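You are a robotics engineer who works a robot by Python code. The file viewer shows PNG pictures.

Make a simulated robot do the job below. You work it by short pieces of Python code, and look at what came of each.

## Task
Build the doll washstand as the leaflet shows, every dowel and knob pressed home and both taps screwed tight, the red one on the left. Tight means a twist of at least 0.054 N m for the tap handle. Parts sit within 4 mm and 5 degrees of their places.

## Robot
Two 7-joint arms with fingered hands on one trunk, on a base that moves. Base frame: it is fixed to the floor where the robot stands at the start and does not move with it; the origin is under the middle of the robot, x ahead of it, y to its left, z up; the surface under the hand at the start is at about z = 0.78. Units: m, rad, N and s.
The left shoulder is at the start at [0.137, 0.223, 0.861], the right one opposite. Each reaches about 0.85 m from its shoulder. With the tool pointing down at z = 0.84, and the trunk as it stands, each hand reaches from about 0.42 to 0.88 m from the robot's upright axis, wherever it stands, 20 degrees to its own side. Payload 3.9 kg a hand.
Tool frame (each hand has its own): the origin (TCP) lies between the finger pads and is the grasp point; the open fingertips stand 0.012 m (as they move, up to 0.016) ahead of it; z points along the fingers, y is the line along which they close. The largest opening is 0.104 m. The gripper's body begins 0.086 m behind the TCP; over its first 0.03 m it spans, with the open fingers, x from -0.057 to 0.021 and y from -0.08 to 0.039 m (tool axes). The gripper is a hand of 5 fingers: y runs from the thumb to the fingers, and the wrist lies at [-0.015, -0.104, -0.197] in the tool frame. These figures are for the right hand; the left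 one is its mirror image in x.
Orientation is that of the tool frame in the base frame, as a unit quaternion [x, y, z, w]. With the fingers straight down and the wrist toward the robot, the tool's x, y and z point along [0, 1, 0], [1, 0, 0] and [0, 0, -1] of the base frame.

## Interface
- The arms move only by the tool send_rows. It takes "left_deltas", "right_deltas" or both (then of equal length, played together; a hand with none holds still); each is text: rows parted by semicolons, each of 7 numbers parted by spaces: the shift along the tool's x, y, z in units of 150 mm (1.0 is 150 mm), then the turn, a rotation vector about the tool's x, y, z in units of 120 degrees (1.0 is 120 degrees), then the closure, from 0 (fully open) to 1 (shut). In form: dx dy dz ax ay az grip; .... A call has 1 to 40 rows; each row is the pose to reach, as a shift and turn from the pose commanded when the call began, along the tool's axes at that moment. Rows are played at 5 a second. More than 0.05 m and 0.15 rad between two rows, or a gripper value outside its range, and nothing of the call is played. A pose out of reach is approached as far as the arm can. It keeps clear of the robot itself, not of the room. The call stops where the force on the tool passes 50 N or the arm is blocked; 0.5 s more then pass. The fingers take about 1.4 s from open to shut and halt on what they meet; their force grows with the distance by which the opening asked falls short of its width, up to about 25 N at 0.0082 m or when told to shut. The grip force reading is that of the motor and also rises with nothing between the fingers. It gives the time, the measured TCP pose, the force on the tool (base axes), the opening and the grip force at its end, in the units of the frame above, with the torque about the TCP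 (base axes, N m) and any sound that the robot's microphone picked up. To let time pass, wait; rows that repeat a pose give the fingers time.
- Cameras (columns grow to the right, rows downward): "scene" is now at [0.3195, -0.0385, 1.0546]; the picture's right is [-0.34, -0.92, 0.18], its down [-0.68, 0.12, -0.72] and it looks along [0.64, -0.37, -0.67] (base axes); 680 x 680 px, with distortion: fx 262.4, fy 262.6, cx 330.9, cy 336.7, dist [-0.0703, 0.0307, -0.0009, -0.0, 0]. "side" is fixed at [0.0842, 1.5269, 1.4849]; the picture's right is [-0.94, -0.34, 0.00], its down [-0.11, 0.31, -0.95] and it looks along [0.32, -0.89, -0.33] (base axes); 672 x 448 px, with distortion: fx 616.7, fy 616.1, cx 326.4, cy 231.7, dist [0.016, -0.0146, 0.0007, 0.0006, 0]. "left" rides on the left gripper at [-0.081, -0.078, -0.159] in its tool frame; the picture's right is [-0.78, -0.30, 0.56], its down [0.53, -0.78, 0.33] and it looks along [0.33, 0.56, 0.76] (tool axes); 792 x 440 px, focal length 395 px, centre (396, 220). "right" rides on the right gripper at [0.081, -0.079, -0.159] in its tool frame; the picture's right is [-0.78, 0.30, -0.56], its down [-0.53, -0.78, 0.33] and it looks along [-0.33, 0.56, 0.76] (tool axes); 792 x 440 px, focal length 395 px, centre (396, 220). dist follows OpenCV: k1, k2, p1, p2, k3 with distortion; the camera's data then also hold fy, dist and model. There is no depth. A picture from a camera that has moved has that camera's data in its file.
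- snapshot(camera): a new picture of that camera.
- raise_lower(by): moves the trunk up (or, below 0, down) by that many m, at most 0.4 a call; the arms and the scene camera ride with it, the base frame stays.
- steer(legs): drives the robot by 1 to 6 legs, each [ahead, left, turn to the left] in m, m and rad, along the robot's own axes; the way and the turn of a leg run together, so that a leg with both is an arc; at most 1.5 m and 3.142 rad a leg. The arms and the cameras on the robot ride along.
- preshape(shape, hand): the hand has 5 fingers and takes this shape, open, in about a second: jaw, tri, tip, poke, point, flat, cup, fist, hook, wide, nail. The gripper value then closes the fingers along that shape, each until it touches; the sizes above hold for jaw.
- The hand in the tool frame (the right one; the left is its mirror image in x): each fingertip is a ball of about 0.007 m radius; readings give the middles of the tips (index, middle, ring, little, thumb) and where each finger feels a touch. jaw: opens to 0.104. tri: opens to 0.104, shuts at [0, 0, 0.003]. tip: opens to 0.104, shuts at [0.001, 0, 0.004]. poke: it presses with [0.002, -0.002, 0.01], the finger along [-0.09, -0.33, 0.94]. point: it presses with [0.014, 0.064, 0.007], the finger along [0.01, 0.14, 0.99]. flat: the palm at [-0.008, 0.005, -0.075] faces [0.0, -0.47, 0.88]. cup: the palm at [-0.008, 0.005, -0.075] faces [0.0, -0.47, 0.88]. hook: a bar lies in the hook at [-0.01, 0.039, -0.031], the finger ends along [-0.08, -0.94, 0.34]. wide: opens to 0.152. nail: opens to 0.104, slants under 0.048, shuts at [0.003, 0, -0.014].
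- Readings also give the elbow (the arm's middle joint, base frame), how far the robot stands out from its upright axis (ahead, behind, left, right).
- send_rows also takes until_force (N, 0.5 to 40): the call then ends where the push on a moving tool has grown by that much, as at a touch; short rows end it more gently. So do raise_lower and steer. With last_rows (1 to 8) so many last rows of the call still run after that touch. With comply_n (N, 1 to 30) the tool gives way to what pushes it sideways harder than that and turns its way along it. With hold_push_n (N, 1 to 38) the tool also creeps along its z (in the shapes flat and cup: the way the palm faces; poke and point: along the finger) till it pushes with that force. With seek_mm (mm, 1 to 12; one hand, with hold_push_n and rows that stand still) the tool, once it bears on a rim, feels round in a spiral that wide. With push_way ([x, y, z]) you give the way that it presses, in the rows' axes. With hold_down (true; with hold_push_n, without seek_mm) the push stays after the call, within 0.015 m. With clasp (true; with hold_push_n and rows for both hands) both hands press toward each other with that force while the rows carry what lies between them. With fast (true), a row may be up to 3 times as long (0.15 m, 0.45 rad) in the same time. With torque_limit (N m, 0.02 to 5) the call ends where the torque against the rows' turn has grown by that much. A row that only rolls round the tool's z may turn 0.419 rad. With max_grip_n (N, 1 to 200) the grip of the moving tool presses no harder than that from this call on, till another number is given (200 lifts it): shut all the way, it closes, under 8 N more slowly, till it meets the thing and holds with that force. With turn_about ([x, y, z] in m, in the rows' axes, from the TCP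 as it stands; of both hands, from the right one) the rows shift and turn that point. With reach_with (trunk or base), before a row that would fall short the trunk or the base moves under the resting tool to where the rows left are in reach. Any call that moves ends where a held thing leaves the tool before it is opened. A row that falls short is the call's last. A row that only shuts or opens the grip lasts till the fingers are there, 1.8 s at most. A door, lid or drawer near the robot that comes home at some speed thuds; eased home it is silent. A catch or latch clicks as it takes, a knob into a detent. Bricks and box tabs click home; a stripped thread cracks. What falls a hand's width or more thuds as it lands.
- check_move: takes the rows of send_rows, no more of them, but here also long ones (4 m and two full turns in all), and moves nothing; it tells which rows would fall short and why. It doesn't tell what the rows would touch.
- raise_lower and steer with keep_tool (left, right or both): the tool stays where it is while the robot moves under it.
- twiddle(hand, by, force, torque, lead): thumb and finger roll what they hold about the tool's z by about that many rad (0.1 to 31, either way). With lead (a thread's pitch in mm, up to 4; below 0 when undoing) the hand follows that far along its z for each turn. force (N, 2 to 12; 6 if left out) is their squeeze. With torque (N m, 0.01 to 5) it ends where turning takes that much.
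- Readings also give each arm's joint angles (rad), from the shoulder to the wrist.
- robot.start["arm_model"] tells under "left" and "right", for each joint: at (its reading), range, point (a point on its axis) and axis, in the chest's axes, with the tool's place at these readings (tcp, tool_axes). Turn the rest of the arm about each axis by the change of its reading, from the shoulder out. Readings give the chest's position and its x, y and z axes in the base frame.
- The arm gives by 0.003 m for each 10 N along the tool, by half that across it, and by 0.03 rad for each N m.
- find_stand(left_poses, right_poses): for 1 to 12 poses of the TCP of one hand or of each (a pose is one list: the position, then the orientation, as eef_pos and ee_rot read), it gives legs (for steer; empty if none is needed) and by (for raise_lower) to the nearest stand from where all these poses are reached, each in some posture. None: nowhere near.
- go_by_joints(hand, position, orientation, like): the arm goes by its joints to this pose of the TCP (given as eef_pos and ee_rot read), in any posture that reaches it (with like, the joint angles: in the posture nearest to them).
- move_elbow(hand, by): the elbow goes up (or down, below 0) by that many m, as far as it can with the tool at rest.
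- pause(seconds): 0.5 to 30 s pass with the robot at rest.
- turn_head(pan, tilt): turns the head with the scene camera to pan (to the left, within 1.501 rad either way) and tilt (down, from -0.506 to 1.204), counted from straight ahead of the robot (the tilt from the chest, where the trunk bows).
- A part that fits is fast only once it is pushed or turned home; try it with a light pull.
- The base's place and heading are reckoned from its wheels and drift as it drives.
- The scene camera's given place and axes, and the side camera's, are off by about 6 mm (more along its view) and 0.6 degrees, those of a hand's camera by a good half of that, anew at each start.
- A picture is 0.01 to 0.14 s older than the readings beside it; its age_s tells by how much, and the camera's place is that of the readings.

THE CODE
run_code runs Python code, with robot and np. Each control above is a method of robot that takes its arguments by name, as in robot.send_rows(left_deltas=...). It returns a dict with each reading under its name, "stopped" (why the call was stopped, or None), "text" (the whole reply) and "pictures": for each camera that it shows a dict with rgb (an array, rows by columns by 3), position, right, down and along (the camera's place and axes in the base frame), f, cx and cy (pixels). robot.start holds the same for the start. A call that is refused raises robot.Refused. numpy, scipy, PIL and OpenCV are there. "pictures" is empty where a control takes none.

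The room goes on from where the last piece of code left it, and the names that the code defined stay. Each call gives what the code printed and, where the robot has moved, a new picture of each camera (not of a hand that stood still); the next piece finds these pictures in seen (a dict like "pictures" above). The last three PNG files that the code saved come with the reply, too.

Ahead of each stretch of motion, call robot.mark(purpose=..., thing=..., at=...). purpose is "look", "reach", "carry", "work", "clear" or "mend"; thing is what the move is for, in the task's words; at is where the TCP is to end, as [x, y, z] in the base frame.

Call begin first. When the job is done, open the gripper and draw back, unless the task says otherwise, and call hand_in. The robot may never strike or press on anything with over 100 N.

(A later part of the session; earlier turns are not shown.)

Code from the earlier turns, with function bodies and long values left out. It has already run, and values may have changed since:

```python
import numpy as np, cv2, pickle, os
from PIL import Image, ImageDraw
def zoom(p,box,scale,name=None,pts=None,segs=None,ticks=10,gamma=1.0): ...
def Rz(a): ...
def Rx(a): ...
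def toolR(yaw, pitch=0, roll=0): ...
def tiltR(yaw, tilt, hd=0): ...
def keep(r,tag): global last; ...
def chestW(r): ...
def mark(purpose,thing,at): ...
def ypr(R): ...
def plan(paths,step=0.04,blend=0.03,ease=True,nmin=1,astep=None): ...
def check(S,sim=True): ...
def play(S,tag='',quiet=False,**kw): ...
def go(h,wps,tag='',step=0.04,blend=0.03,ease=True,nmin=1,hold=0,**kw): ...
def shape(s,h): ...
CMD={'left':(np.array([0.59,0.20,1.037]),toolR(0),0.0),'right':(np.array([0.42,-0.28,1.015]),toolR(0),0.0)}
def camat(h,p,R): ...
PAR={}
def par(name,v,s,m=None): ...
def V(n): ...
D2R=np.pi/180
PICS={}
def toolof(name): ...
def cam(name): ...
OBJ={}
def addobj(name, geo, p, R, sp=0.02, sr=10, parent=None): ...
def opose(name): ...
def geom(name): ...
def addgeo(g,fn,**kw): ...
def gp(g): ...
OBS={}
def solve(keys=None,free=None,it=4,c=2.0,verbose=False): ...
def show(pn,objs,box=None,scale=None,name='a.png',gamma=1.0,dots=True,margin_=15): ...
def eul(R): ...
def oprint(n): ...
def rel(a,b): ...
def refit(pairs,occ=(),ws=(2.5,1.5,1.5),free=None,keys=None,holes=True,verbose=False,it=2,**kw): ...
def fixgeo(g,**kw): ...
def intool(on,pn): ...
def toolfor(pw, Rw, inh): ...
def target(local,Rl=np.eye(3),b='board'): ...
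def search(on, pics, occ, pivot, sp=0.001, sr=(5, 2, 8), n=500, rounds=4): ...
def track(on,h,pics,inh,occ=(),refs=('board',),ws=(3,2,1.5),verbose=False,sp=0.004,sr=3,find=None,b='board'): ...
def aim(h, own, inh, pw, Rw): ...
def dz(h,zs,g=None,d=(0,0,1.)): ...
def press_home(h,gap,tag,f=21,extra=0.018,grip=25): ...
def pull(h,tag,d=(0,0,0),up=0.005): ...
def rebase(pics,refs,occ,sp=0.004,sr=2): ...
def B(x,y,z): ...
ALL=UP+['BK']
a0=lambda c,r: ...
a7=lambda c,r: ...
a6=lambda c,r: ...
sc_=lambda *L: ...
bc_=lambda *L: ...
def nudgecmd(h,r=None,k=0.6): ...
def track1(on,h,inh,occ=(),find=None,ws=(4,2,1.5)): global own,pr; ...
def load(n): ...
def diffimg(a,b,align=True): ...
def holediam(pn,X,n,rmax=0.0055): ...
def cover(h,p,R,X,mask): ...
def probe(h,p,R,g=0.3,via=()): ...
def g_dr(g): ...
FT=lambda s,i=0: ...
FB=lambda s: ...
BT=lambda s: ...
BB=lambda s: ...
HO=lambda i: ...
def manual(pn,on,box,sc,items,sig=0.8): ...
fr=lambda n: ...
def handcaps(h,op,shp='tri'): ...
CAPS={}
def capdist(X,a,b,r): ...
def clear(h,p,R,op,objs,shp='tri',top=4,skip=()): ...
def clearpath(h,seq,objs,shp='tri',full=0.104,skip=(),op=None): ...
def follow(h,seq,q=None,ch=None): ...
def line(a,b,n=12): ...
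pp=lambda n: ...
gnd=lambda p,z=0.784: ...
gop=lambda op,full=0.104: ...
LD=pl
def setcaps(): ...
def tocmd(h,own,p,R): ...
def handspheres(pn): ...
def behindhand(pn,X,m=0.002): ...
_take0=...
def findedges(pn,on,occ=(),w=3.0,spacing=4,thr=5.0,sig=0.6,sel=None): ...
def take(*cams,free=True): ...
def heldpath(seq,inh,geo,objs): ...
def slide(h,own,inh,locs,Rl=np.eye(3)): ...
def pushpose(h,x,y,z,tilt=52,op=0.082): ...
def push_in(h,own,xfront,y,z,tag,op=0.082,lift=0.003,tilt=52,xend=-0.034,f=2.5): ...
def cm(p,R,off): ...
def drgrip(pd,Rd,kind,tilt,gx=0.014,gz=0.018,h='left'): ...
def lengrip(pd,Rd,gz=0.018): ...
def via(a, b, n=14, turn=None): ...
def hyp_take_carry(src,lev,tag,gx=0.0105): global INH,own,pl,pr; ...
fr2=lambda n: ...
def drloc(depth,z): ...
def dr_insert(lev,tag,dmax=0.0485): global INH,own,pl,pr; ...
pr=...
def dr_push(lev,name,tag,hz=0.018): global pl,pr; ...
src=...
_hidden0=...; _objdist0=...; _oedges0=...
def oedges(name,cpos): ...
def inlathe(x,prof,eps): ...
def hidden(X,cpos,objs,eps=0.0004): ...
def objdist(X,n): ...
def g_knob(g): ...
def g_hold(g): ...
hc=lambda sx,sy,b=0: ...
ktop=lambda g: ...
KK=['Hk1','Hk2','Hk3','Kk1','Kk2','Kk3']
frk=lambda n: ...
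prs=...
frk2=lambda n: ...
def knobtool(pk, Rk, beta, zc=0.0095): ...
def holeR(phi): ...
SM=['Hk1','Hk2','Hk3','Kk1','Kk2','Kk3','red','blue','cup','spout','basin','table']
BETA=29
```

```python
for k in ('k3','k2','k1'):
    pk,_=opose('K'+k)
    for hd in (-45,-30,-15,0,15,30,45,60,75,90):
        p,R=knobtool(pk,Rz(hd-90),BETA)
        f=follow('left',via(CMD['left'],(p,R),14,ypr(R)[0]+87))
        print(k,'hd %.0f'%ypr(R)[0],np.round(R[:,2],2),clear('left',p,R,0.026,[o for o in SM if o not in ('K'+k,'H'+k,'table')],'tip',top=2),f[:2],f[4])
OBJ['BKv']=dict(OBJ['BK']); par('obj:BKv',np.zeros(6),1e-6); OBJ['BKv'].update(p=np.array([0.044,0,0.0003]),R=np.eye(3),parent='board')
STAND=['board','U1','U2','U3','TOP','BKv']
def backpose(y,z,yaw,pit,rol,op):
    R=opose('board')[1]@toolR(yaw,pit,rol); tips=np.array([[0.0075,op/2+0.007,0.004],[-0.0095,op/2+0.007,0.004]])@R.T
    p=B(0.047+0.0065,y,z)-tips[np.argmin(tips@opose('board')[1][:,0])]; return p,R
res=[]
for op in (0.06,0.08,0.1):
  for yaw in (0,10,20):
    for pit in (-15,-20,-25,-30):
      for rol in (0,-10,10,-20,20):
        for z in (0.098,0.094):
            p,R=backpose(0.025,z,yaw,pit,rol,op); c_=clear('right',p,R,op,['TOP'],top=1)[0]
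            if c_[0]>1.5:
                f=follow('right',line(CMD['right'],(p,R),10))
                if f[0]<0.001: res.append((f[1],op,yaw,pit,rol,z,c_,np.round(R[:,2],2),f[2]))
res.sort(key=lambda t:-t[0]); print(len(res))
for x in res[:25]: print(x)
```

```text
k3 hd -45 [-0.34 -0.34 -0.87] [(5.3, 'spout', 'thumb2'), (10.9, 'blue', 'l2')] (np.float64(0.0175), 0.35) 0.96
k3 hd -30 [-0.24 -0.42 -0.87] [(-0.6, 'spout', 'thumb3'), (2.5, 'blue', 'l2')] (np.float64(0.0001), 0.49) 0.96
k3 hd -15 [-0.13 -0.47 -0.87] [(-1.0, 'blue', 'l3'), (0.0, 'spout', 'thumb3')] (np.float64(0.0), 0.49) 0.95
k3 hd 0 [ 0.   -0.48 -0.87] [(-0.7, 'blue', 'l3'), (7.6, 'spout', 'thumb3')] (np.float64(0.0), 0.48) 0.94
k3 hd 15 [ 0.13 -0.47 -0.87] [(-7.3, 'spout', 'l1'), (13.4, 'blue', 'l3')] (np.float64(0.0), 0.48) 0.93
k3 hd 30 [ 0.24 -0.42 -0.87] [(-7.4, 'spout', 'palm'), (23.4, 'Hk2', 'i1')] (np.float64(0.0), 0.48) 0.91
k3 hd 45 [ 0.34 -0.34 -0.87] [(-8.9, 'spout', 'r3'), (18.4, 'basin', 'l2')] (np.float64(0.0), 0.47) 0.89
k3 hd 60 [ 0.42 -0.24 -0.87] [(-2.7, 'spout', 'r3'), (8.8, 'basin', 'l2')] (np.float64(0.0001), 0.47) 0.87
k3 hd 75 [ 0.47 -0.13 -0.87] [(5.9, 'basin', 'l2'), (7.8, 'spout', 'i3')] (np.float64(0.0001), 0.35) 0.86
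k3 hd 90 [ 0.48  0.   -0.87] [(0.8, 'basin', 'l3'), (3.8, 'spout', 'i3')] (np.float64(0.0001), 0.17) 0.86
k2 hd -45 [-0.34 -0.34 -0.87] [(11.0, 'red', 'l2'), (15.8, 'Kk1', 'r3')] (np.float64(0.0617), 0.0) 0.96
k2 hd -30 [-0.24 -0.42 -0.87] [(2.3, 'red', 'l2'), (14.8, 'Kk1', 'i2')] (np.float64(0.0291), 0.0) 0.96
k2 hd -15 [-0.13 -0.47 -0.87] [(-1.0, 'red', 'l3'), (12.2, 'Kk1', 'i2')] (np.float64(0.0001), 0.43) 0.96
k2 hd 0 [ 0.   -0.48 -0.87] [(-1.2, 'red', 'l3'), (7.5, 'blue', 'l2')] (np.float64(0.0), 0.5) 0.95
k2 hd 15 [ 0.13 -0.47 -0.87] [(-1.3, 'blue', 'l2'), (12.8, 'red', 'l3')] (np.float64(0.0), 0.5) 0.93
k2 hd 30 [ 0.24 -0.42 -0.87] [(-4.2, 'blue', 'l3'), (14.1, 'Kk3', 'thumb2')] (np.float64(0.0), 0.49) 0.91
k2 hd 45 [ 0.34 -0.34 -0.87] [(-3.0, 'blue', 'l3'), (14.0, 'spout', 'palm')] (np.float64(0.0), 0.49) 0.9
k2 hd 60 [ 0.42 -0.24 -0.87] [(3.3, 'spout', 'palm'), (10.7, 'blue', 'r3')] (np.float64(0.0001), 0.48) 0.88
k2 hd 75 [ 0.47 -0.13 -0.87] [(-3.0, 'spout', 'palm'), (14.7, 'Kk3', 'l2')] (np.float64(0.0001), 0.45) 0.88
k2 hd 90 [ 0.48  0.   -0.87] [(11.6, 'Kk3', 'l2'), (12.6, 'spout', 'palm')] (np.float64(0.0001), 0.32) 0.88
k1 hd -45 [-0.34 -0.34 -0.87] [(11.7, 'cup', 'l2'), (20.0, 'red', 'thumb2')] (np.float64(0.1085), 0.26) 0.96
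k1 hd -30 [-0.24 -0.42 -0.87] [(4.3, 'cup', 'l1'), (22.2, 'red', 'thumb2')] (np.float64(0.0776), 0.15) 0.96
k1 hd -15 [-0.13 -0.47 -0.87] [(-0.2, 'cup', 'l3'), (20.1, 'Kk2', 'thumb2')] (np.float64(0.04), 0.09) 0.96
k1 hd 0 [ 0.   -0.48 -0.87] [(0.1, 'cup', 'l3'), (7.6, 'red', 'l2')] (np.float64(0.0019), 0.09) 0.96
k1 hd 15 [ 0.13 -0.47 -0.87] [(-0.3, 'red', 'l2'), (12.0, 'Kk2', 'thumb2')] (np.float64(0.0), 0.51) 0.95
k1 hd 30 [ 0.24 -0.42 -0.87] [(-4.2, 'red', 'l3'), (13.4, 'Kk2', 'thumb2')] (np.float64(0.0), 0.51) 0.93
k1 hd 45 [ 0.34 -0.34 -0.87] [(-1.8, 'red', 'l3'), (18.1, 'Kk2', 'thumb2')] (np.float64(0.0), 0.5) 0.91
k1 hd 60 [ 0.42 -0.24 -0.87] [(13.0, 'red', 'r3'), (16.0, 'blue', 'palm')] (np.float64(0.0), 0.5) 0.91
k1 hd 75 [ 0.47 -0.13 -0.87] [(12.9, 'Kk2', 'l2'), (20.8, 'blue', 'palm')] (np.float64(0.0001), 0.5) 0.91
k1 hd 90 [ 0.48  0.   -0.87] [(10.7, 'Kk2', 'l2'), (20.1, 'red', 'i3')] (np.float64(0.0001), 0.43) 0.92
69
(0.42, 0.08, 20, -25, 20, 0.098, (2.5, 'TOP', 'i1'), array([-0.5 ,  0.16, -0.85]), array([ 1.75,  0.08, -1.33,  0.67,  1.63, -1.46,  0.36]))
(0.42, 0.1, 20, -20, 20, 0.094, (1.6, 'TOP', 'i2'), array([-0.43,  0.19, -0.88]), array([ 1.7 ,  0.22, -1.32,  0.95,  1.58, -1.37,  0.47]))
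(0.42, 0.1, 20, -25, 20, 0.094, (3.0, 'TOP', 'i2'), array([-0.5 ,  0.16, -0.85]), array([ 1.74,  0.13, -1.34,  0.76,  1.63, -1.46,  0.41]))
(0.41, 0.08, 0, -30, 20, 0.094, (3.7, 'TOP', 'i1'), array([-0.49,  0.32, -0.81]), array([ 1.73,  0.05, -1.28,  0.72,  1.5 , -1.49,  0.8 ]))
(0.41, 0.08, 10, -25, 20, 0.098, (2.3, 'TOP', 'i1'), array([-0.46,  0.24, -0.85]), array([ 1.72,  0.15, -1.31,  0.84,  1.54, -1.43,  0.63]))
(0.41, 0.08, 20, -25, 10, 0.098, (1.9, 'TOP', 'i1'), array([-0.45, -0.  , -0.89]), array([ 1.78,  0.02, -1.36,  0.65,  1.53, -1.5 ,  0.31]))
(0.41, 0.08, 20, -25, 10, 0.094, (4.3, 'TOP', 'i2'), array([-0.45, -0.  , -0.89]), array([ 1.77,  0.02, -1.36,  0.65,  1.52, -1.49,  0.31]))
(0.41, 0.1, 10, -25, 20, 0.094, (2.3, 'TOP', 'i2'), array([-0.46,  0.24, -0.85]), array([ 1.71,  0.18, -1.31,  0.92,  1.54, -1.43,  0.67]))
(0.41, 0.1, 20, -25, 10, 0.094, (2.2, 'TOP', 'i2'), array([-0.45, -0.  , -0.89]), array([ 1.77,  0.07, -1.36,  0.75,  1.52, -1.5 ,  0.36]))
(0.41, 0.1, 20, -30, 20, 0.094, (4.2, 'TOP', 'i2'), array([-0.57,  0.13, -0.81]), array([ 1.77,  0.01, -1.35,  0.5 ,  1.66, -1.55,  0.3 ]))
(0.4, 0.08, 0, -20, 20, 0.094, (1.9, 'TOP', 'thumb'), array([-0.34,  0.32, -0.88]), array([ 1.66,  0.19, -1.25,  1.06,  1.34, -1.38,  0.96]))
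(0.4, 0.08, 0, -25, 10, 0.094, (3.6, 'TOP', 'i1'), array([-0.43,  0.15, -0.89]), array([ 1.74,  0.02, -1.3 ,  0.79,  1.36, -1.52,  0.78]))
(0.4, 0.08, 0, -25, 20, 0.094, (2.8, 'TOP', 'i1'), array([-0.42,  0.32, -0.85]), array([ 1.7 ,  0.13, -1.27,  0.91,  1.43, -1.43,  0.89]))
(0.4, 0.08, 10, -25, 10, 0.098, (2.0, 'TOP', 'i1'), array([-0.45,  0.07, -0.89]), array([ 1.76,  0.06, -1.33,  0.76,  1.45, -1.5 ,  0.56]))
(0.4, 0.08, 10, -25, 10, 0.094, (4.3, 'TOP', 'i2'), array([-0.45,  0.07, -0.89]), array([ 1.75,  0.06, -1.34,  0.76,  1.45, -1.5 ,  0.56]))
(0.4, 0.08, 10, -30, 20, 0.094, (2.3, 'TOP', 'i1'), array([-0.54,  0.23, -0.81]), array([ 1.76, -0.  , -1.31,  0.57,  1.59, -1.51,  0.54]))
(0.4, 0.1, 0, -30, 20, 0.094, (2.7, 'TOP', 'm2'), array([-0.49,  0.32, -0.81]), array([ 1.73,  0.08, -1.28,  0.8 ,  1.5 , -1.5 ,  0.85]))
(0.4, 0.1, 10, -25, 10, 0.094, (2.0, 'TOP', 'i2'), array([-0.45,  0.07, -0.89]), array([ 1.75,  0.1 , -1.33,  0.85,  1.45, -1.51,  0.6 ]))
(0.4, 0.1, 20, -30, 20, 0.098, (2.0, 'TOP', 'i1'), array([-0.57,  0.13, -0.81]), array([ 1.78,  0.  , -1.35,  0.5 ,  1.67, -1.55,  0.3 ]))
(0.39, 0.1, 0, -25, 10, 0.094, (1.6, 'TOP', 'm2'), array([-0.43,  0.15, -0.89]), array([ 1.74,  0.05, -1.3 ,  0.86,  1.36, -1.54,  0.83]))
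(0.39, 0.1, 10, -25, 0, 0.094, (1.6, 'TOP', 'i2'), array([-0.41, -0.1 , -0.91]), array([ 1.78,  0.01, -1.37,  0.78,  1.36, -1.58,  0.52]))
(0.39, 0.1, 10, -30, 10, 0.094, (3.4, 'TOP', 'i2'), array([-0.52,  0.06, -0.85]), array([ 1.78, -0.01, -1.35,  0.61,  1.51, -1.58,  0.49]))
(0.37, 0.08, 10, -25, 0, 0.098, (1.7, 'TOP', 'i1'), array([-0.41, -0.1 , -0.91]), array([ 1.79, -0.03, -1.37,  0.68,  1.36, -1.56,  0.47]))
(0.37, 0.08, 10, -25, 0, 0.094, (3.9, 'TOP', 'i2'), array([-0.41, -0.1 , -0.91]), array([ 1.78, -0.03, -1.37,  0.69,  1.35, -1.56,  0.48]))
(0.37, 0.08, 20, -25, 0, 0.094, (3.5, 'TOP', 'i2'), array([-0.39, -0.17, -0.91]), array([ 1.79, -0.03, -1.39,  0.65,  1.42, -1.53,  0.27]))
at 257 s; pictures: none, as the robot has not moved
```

```python
for beta in (12,16,20,24):
  for k in ('k3','k2','k1'):
    pk,_=opose('K'+k); out=[]
    for hd in range(-45,91,15):
        p,R=knobtool(pk,Rz(hd-90),beta)
        c_=clear('left',p,R,0.026,[o for o in SM if o not in ('K'+k,'H'+k,'table')],'tip',top=1)[0]
        if c_[0]>6:
            f=follow('left',via(CMD['left'],(p,R),10,hd+87))
            if f[0]<0.001: out.append('%d:%.0f%s m%.2f e%.2f'%(hd,c_[0],c_[1][:3],f[1],f[4]))
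    print(beta,k,' | '.join(out))
  for phi in (10,15,20,25):
    print('   ins',phi,[clear('left',*knobtool(B(-0.0385,0.039,lev+0.0149),holeR(phi),beta),0.012,['board','table','TOP'],'tip',top=2) for lev in (0.001,0.0385,0.0765)])
```

```text
12 k3 -45:8spo m0.51 e0.96 | -30:11spo m0.50 e0.96 | -15:15Kk2 m0.49 e0.96 | 0:13spo m0.49 e0.94 | 75:9spo m0.16 e0.89 | 90:12spo m0.04 e0.89
12 k2 -30:18Kk1 m0.52 e0.96 | -15:14Kk1 m0.51 e0.96 | 0:14Kk1 m0.51 e0.95 | 15:16Kk3 m0.50 e0.94 | 30:14blu m0.50 e0.92 | 45:13blu m0.49 e0.92 | 60:19blu m0.42 e0.91 | 75:23spo m0.31 e0.92 | 90:22blu m0.21 e0.92
12 k1 0:12cup m0.53 e0.95 | 15:15Kk2 m0.52 e0.95 | 30:14red m0.52 e0.95 | 45:14red m0.51 e0.94 | 60:21red m0.51 e0.94 | 75:28Kk2 m0.42 e0.94
   ins 10 [[(-27.7, 'table', 'cam'), (5.0, 'board', 'i1')], [(9.8, 'table', 'cam'), (33.6, 'TOP', 'l3')], [(8.0, 'TOP', 'thumb'), (47.8, 'table', 'cam')]]
   ins 15 [[(-19.9, 'table', 'cam'), (3.7, 'board', 'i1')], [(17.6, 'table', 'cam'), (34.3, 'TOP', 'l3')], [(6.9, 'TOP', 'thumb'), (55.6, 'table', 'cam')]]
   ins 20 [[(-11.8, 'table', 'cam'), (1.9, 'board', 'i1')], [(25.7, 'table', 'cam'), (35.2, 'TOP', 'l3')], [(5.9, 'TOP', 'thumb'), (63.7, 'table', 'cam')]]
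   ins 25 [[(-3.7, 'table', 'cam'), (-0.0, 'board', 'i1')], [(33.8, 'table', 'cam'), (36.2, 'board', 'i2')], [(5.0, 'TOP', 'thumb'), (71.8, 'table', 'cam')]]
16 k3 -45:6spo m0.51 e0.96 | -30:8spo m0.50 e0.96 | -15:13blu m0.50 e0.96 | 0:12spo m0.49 e0.94 | 75:9spo m0.19 e0.88 | 90:10spo m0.06 e0.88
16 k2 -30:16red m0.33 e0.96 | -15:13red m0.52 e0.96 | 0:11red m0.51 e0.95 | 15:14blu m0.51 e0.94 | 30:10blu m0.50 e0.92 | 45:9blu m0.50 e0.91 | 60:17blu m0.45 e0.90 | 75:17spo m0.34 e0.91 | 90:21blu m0.23 e0.91
16 k1 0:8cup m0.50 e0.96 | 15:14red m0.53 e0.95 | 30:10red m0.52 e0.94 | 45:10red m0.52 e0.94 | 60:19red m0.51 e0.94 | 75:24Kk2 m0.44 e0.94 | 90:23Kk2 m0.36 e0.93
   ins 10 [[(-15.0, 'table', 'cam'), (5.0, 'board', 'i1')], [(22.5, 'table', 'cam'), (29.4, 'TOP', 'l3')], [(7.7, 'TOP', 'thumb'), (60.5, 'table', 'cam')]]
   ins 15 [[(-7.4, 'table', 'cam'), (3.8, 'board', 'i1')], [(29.9, 'TOP', 'l3'), (30.1, 'table', 'cam')], [(6.6, 'TOP', 'thumb'), (68.1, 'table', 'cam')]]
   ins 20 [[(0.3, 'table', 'cam'), (2.4, 'board', 'i1')], [(30.9, 'TOP', 'l3'), (37.8, 'table', 'cam')], [(5.6, 'TOP', 'thumb'), (75.8, 'table', 'cam')]]
   ins 25 [[(0.6, 'board', 'i1'), (7.6, 'table', 'i3')], [(32.1, 'TOP', 'l3'), (37.0, 'board', 'i2')], [(4.7, 'TOP', 'thumb'), (74.9, 'board', 'i2')]]
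20 k3 -15:8blu m0.50 e0.96 | 0:8blu m0.49 e0.94 | 75:10spo m0.24 e0.87 | 90:8spo m0.09 e0.87
20 k2 -15:8red m0.52 e0.96 | 0:7red m0.51 e0.95 | 15:9blu m0.51 e0.93 | 60:15blu m0.48 e0.90 | 75:10spo m0.37 e0.90 | 90:19spo m0.25 e0.91
20 k1 15:10red m0.53 e0.95 | 60:17red m0.52 e0.93 | 75:21Kk2 m0.46 e0.93 | 90:19Kk2 m0.38 e0.93
   ins 10 [[(-2.2, 'table', 'cam'), (5.0, 'board', 'i1')], [(25.1, 'TOP', 'l3'), (35.3, 'table', 'cam')], [(7.4, 'TOP', 'thumb'), (73.3, 'table', 'cam')]]
   ins 15 [[(3.7, 'board', 'i1'), (5.2, 'table', 'cam')], [(25.6, 'TOP', 'l3'), (41.2, 'board', 'i1')], [(6.4, 'TOP', 'thumb'), (79.2, 'board', 'i1')]]
   ins 20 [[(2.5, 'board', 'i1'), (11.6, 'table', 'i2')], [(26.4, 'TOP', 'l3'), (40.0, 'board', 'i1')], [(5.4, 'TOP', 'thumb'), (78.0, 'board', 'i2')]]
   ins 25 [[(1.1, 'board', 'i1'), (9.4, 'table', 'i2')], [(27.6, 'TOP', 'l3'), (37.8, 'board', 'i2')], [(4.4, 'TOP', 'thumb'), (75.7, 'board', 'i2')]]
24 k3 75:10spo m0.29 e0.87
24 k2 60:11spo m0.50 e0.89 | 90:15spo m0.28 e0.90
24 k1 60:15red m0.52 e0.92 | 75:17Kk2 m0.49 e0.92 | 90:16Kk2 m0.40 e0.93
   ins 10 [[(5.0, 'board', 'i1'), (10.8, 'table', 'cam')], [(20.8, 'TOP', 'l3'), (42.5, 'board', 'i1')], [(7.1, 'TOP', 'thumb'), (80.5, 'board', 'i1')]]
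   ins 15 [[(3.7, 'board', 'i1'), (13.0, 'table', 'i1')], [(21.2, 'TOP', 'l3'), (41.2, 'board', 'i1')], [(6.0, 'TOP', 'thumb'), (79.2, 'board', 'i1')]]
   ins 20 [[(2.5, 'board', 'i1'), (11.8, 'table', 'i1')], [(21.9, 'TOP', 'l3'), (40.0, 'board', 'i1')], [(5.1, 'TOP', 'thumb'), (78.0, 'board', 'i1')]]
   ins 25 [[(1.3, 'board', 'i1'), (10.2, 'table', 'i2')], [(23.1, 'TOP', 'l3'), (38.6, 'board', 'i2')], [(4.2, 'TOP', 'thumb'), (76.5, 'board', 'i2')]]
at 257 s; pictures: none, as the robot has not moved
```

```python
BETA=26; HD=62
pk,_=opose('Kk1'); pg,Rg=knobtool(pk,Rz(HD-90),BETA)
p0,R0,g0=CMD['left']; mark('reach','knob',pg)
r=go('left',[(p0+[-0.035,0.03,0.012],Rz(10)@R0,None)],'k1_off',step=0.03,quiet=True)
shape('tip','left'); g=gop(0.028)
S=plan({'left':[(np.array([0.60,0.21,0.90]),toolR(-15,0),0.4),(pg+[-0.01,-0.005,0.07],Rz(-8)@Rg,g),(pg+[0,0,0.028],Rg,g)]},step=0.04,blend=0.025)
print(clearpath('left',S['left'],SM+ALL+['board'],'tip'))
if check(S):
    r=play(S,'k1_hover'); print(r['left_fingertips']); pl=take('left'); own=pl
    show(pl,KK,box=(0,0,792,440),name='a.png',gamma=0.8)
```

```text
left tip 0.0963 [[-0.0015, 0.056, 0.0031], [0.009, -0.0023, -0.0428], [0.025, -0.0065, -0.0543], [0.0359, -0.0089, -0.0621], [0.0, -0.0587, 0.0018]]
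[(-7.2, 'TOP', 'i2', 2), (0.9, 'TOP', 'i2', 3), (4.4, 'U3', 'i1', 1)]
left 22 rows; sim err 0.0000 margin 0.28 elbow zmin 0.93 q end [ 1.21  0.47 -0.69  1.09  0.28 -1.33  1.54] elb [0.32 0.36 0.93]
every row is in reach
t=266.2 stopped=None
  left [0.7407 0.3236 0.8305] yaw 61.60 z [ 0.3889 -0.2093 -0.8972] F [ 0.2 -0.8  0.3] M [-0.01  0.02 -0.03] open 0.0305 gf 0.0 
     q [1.194, 0.473, -0.667, 1.133, 0.267, -1.351, 1.532] elb [0.317 0.362 0.925]
  | left joints allow a turn about the tool's z of: [1.222, -0.873]
  meas-cmd left [-0.7 -2.   1.2] [-0.05 -0.21 -0.4 ]
[[0.0005, 0.021, 0.0046], [0.0092, -0.0042, -0.0469], [0.0243, -0.0069, -0.0558], [0.0355, -0.0082, -0.0625], [-0.0005, -0.0218, 0.0035]]
a.png box (0, 0, 792, 440) scale 1.641
at 266 s; pictures: scene, left, side, a.png
```

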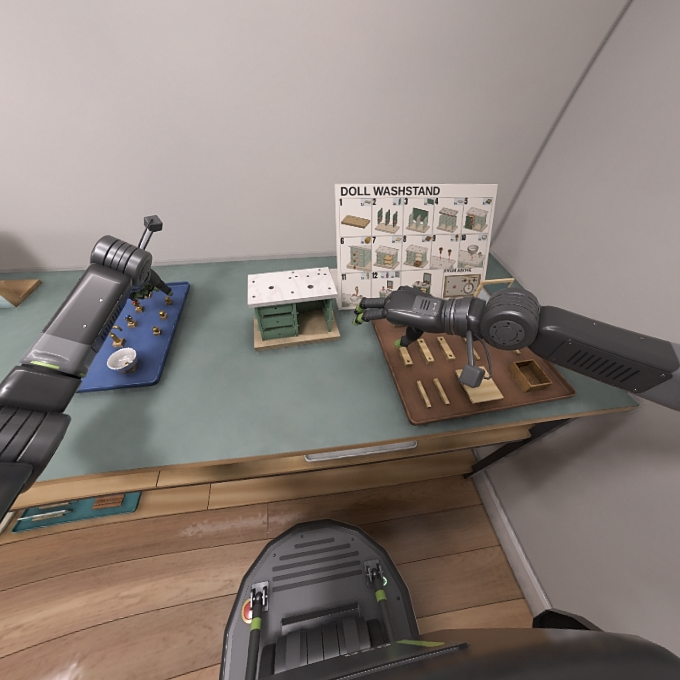

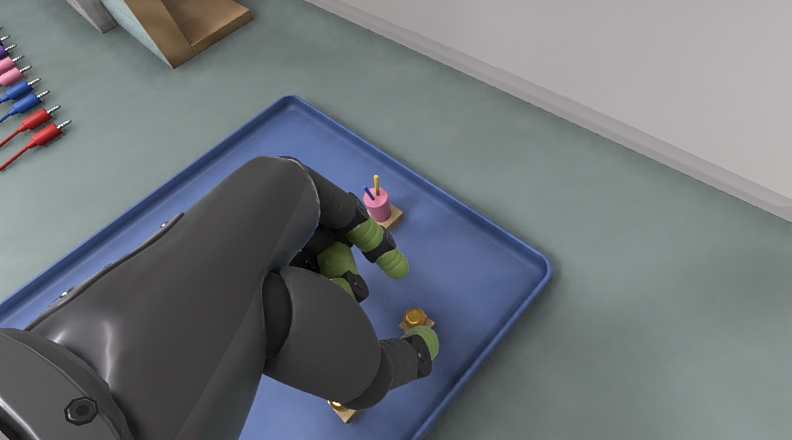

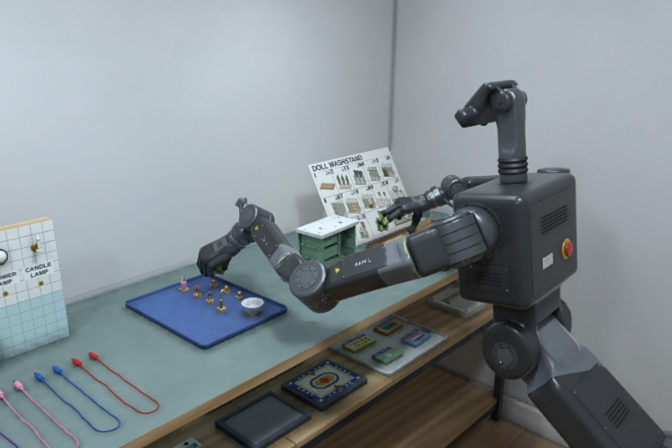

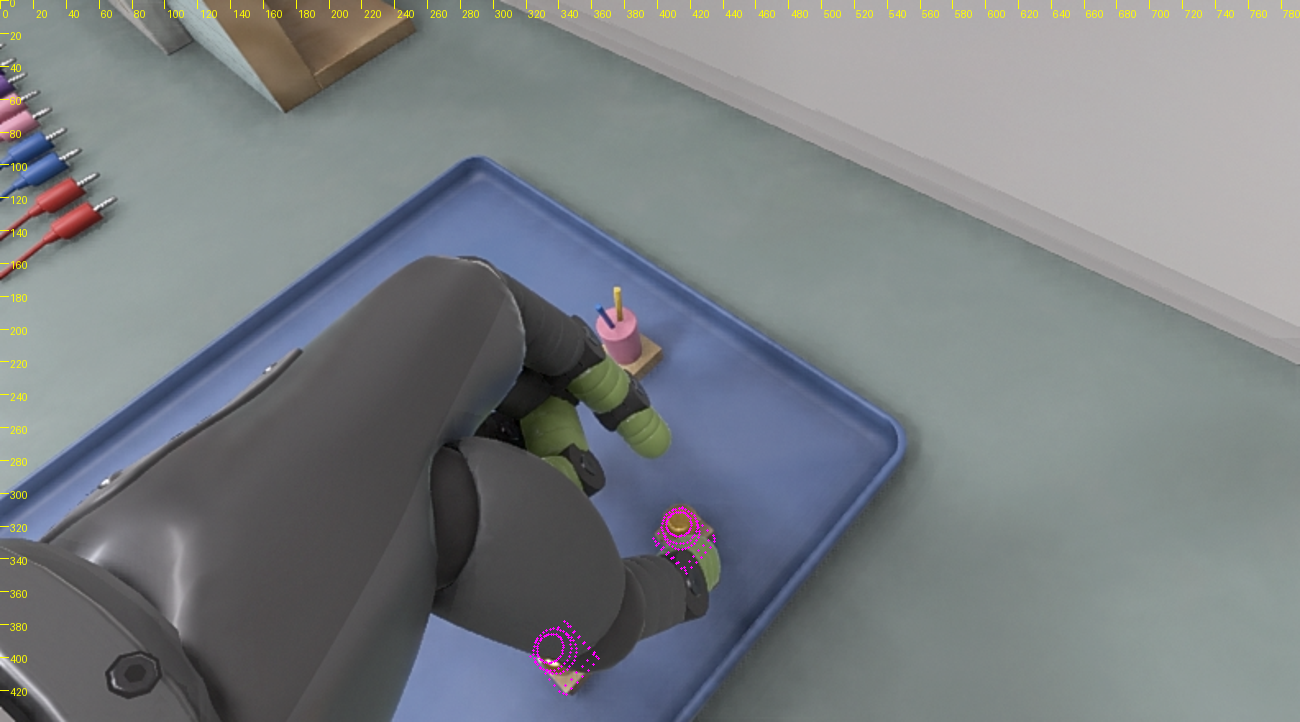

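```python
prev=pr; pr,pc=take('right','scene')
def standcheck(pics,objs=('TOP','U1','U2','U3'),reb=True,show_=True):
    if reb:
        old=opose('board'); rebase(pics,['board'],ALL+['board'])
    for n in objs:
        if n=='TOP': PAR['obj:TOP']['s'][:]=np.r_[0.002,0.002,0.0002,np.array([0.1,0.1,1.0])*D2R]
    refit([(p,o) for p in pics for o in ['board']+list(objs)],occ=ALL+['board'],ws=(3,2,1.5),free=['obj:'+n for n in objs]+['pic:'+p for p in pics])
    for n in objs: p_,R_=rel(n,'board'); print(n,np.round(p_*1000,2),eul(R_))
a=PICS[prev]['rgb'].astype(float); b=PICS[pr]['rgb'].astype(float)
A=np.concatenate([a[10:300,250:520],b[10:300,250:520],np.clip(np.abs(a-b)[10:300,250:520]*4,0,255)],1).astype(np.uint8)
Image.fromarray(A).resize((A.shape[1]*2,A.shape[0]*2),Image.BICUBIC).save('a.png')
print(rel('TOP','board')[0]*1000,eul(rel('TOP','board')[1])); oprint('board')
refit([(pr,o) for o in ['board','U1','U2','U3','TOP']],occ=ALL+['board'],ws=(4,2,1.5),free=['pic:'+pr],verbose=True); print(V('pic:'+pr)*1000,V('pic:'+prev)*1000)
show(pr,ALL,name='b.png',gamma=0.7)
```

```text
[  0.7764   0.9809 120.2558] [-0.18  0.08  0.15]
board [609.7 -11.1 793.3] rpy [0.02 0.02 3.12] sd [0.59 0.56 0.38] [0.03 0.03 0.09]
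('R139', 'board', 'e') 146 med 0.15 px, >1px: 0
('R139', 'U1', 'e') 92 med 0.28 px, >1px: 2
('R139', 'U2', 'e') 126 med 0.35 px, >1px: 5
('R139', 'U3', 'e') 61 med 0.19 px, >1px: 1
('R139', 'TOP', 'e') 115 med 0.17 px, >1px: 0
[-2.0734 -1.7267  1.0757 -0.2256  5.3423 -1.4877] [-1.9828 -1.4943  0.8729  1.137   5.5598 -2.6408]
b.png box (276, 14, 514, 285) scale 3.690
at 266 s; pictures: a.png, b.png
```

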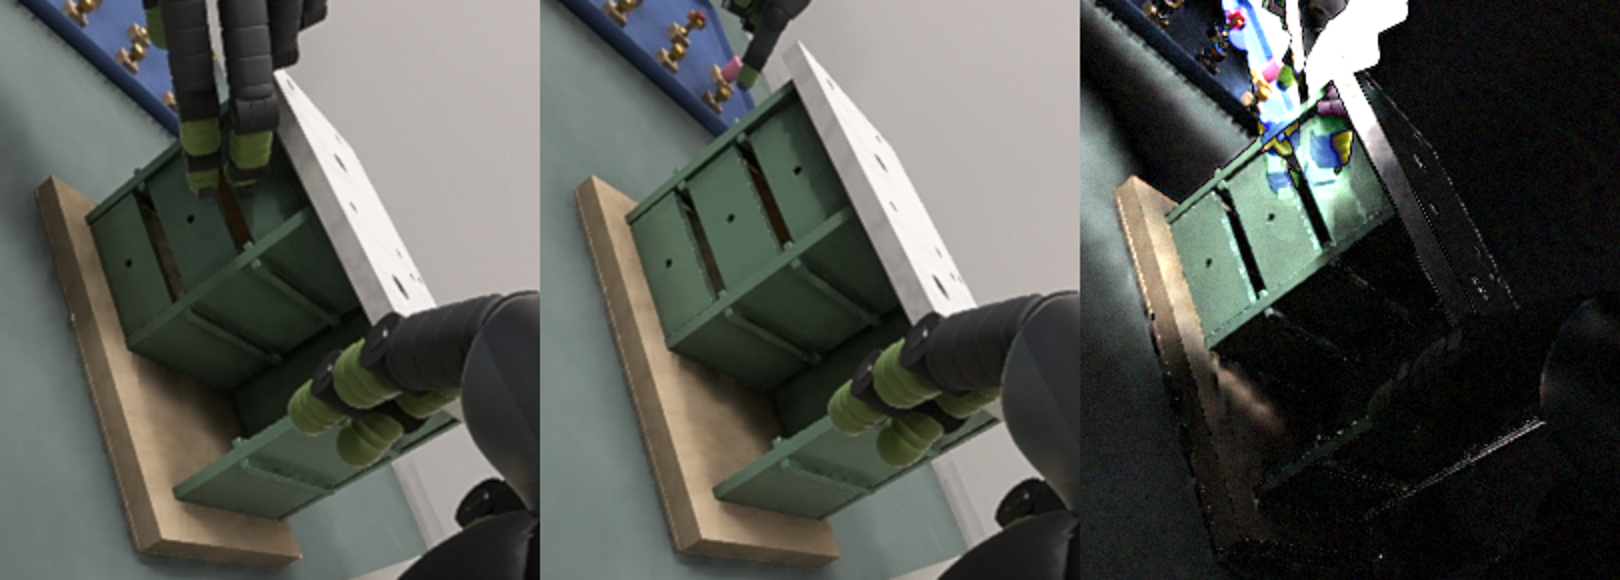

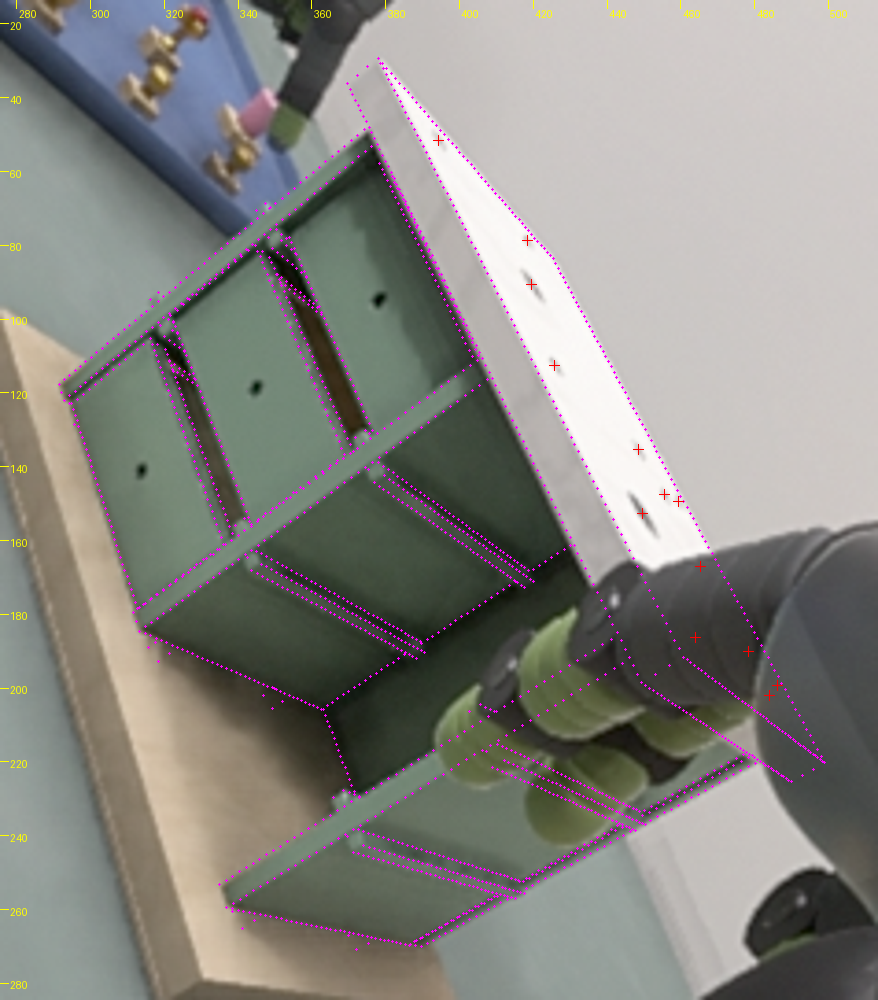

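```python
def safe(S,objs,shp='tri',m=1.0,op=None,skip=()):
    ok=True
    for h,s in S.items():
        dense_=[]; prev=CMD[h]
        for x in s: dense_+=[(p,R,prev[2]+(x[2]-prev[2])*t) for (p,R,_),t in zip(line(prev,x,3),(1/3,2/3,1))]; prev=x
        c_=clearpath(h,dense_[1:],objs[h] if isinstance(objs,dict) else objs,shp[h] if isinstance(shp,dict) else shp,op=op,skip=skip); print(h,'clear',c_); ok&=c_[0][0]>m
    return check(S) and ok
zoom(cam(pl),(385,290,450,350),15,'a.png',pts=[opose('Kk1')[0]+[0,0,0.0133]],ticks=5)
```

```text
at 266 s; pictures: a.png
```

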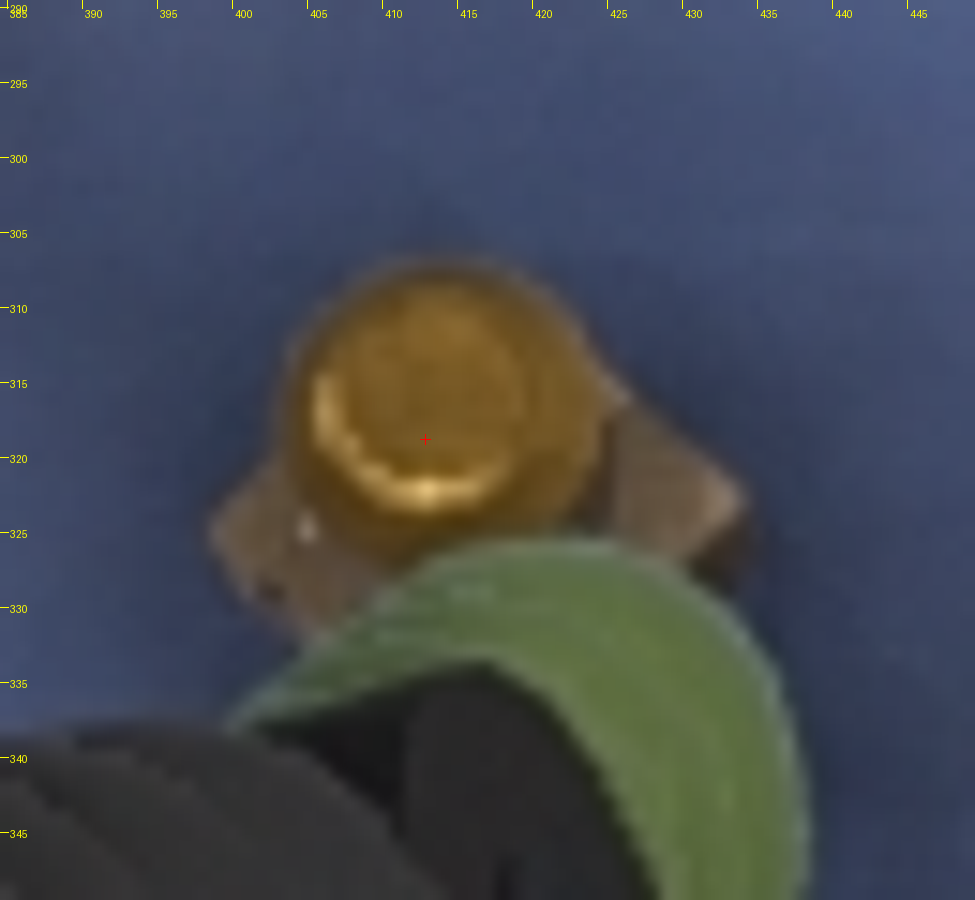

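```python
import inspect
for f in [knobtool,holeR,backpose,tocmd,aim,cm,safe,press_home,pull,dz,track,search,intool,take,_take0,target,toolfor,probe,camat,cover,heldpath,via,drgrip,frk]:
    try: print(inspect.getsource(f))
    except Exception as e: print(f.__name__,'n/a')
print(gp('knob'),gp('khold'),gp('dr'))
for n in ['Hk1','Kk1','Hk2','Kk2','Hk3','Kk3','board']: oprint(n)
print([k for k in OBS if k[0] in (pl,pr)], pl,pr,own)
```

```text
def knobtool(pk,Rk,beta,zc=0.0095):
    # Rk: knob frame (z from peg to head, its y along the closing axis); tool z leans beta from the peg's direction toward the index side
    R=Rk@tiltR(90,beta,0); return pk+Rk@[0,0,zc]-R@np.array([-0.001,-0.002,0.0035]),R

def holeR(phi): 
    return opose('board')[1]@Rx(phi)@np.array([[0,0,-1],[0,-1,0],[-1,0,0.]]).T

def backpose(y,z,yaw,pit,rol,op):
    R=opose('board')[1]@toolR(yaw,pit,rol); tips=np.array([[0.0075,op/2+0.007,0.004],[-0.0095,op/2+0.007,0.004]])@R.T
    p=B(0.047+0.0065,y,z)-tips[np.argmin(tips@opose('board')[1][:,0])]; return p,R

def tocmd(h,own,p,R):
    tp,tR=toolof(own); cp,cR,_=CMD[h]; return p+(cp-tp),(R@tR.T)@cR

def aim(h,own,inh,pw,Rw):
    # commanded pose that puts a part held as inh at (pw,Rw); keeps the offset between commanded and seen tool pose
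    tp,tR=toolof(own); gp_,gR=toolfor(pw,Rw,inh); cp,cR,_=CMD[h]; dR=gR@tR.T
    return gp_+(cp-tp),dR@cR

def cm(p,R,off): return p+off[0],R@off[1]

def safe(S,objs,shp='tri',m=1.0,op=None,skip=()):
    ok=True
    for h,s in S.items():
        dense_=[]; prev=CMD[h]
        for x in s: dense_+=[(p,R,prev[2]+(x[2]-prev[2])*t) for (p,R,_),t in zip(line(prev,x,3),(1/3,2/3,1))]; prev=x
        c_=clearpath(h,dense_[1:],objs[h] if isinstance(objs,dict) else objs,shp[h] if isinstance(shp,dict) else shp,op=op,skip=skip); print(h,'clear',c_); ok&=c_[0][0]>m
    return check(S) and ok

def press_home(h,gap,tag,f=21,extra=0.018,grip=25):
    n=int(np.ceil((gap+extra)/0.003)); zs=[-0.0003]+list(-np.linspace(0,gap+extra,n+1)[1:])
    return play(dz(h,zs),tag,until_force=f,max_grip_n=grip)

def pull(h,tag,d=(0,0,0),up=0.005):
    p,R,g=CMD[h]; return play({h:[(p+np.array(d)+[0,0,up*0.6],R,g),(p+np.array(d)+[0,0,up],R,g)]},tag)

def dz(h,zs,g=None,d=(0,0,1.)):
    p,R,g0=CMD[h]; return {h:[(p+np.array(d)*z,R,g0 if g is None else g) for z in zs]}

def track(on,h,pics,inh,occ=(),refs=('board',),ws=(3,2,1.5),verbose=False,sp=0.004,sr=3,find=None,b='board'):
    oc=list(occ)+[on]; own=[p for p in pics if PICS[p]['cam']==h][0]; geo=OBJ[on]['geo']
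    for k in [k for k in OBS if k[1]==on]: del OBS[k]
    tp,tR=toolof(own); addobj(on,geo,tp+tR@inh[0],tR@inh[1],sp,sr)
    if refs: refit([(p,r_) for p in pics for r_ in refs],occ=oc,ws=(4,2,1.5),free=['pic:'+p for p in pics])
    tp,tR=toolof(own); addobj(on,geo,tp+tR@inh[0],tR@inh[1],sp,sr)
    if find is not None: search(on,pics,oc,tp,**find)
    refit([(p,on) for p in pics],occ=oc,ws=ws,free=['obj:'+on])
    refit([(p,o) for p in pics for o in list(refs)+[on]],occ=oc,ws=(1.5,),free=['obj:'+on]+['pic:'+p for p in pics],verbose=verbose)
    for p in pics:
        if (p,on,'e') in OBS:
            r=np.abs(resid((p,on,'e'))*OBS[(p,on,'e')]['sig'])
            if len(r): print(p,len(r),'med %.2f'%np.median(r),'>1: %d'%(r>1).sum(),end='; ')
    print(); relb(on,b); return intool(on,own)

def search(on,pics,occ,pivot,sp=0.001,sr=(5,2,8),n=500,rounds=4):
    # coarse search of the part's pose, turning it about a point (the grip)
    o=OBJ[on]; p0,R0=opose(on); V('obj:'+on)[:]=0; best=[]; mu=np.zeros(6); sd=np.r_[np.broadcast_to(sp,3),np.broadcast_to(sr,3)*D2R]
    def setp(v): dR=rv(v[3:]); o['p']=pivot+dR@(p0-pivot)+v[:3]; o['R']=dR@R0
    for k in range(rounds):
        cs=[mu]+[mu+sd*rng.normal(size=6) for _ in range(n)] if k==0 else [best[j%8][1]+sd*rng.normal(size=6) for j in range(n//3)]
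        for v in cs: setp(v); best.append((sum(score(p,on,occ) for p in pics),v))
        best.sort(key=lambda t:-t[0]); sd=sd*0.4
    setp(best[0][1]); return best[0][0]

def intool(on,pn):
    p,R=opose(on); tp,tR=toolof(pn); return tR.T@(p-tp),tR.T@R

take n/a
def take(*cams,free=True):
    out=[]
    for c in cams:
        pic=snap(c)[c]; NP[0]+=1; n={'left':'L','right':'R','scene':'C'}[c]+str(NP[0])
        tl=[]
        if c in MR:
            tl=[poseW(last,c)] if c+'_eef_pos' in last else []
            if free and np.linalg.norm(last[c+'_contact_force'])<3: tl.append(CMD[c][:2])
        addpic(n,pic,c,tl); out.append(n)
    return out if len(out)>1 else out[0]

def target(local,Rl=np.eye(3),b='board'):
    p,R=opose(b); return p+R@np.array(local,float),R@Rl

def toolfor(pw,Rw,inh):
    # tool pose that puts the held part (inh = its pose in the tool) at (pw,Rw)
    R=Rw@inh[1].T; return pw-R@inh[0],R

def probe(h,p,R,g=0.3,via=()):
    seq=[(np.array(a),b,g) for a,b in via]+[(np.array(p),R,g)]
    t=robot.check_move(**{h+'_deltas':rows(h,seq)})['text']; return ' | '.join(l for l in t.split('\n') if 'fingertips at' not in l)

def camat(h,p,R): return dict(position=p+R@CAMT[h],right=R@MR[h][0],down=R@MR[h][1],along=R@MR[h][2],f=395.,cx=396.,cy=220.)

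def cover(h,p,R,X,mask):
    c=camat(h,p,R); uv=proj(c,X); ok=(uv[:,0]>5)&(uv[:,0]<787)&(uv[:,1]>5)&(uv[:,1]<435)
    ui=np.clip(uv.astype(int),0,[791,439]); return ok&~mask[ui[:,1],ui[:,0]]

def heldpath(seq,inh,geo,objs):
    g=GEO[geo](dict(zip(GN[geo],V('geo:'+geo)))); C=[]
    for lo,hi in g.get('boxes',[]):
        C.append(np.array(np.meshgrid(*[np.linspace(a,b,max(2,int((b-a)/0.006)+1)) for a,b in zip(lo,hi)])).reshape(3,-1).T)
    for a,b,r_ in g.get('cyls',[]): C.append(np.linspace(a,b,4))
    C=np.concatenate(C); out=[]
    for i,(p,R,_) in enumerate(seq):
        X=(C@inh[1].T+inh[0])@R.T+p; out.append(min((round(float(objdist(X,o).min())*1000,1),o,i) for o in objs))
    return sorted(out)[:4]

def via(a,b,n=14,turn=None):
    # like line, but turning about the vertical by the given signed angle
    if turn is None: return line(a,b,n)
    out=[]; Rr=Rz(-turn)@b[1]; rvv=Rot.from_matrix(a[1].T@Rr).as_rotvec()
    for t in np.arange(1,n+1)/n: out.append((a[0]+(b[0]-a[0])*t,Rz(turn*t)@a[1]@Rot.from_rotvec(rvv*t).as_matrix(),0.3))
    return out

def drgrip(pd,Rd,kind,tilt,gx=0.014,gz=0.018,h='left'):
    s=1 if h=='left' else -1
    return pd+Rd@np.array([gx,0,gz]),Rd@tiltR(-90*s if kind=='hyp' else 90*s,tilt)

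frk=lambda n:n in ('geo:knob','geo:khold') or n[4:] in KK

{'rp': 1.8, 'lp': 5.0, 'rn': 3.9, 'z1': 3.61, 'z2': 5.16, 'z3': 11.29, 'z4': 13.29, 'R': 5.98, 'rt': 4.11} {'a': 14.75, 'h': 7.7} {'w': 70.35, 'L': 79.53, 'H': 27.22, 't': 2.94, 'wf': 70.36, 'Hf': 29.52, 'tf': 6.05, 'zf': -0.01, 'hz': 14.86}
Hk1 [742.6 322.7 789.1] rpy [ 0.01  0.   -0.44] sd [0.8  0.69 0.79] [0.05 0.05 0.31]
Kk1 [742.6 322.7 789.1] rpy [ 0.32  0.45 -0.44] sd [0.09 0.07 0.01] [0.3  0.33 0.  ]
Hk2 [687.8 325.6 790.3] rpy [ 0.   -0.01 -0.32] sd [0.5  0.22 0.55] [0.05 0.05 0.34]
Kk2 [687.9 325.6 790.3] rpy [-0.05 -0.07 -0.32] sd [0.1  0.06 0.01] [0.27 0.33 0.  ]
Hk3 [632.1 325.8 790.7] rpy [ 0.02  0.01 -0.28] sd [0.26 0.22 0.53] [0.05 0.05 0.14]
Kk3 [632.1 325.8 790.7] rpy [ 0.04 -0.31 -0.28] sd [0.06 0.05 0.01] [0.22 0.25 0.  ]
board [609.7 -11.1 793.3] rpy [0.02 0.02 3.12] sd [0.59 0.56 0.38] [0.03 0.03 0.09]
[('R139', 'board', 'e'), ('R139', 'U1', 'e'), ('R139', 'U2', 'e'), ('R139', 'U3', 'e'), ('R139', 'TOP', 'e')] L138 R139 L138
at 266 s; pictures: none, as the robot has not moved
```

```python
print(cam(pl)['position'], toolof(pl)[0], CMD['left'][0])
show(pl,KK,name='a.png',gamma=0.8)
show(pl,['Hk1','Kk1'],box=(375,285,455,345),name='b.png',gamma=0.8)
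Image.fromarray(PICS[pl]['rgb']).save('c.png')
```

```text
[0.7083 0.255  1.01  ] [0.7408 0.3243 0.8304] [0.7414 0.3256 0.8293]
a.png box (307, 293, 450, 437) scale 6.944
b.png box (375, 285, 455, 345) scale 12.000
at 266 s; pictures: a.png, b.png, c.png
```

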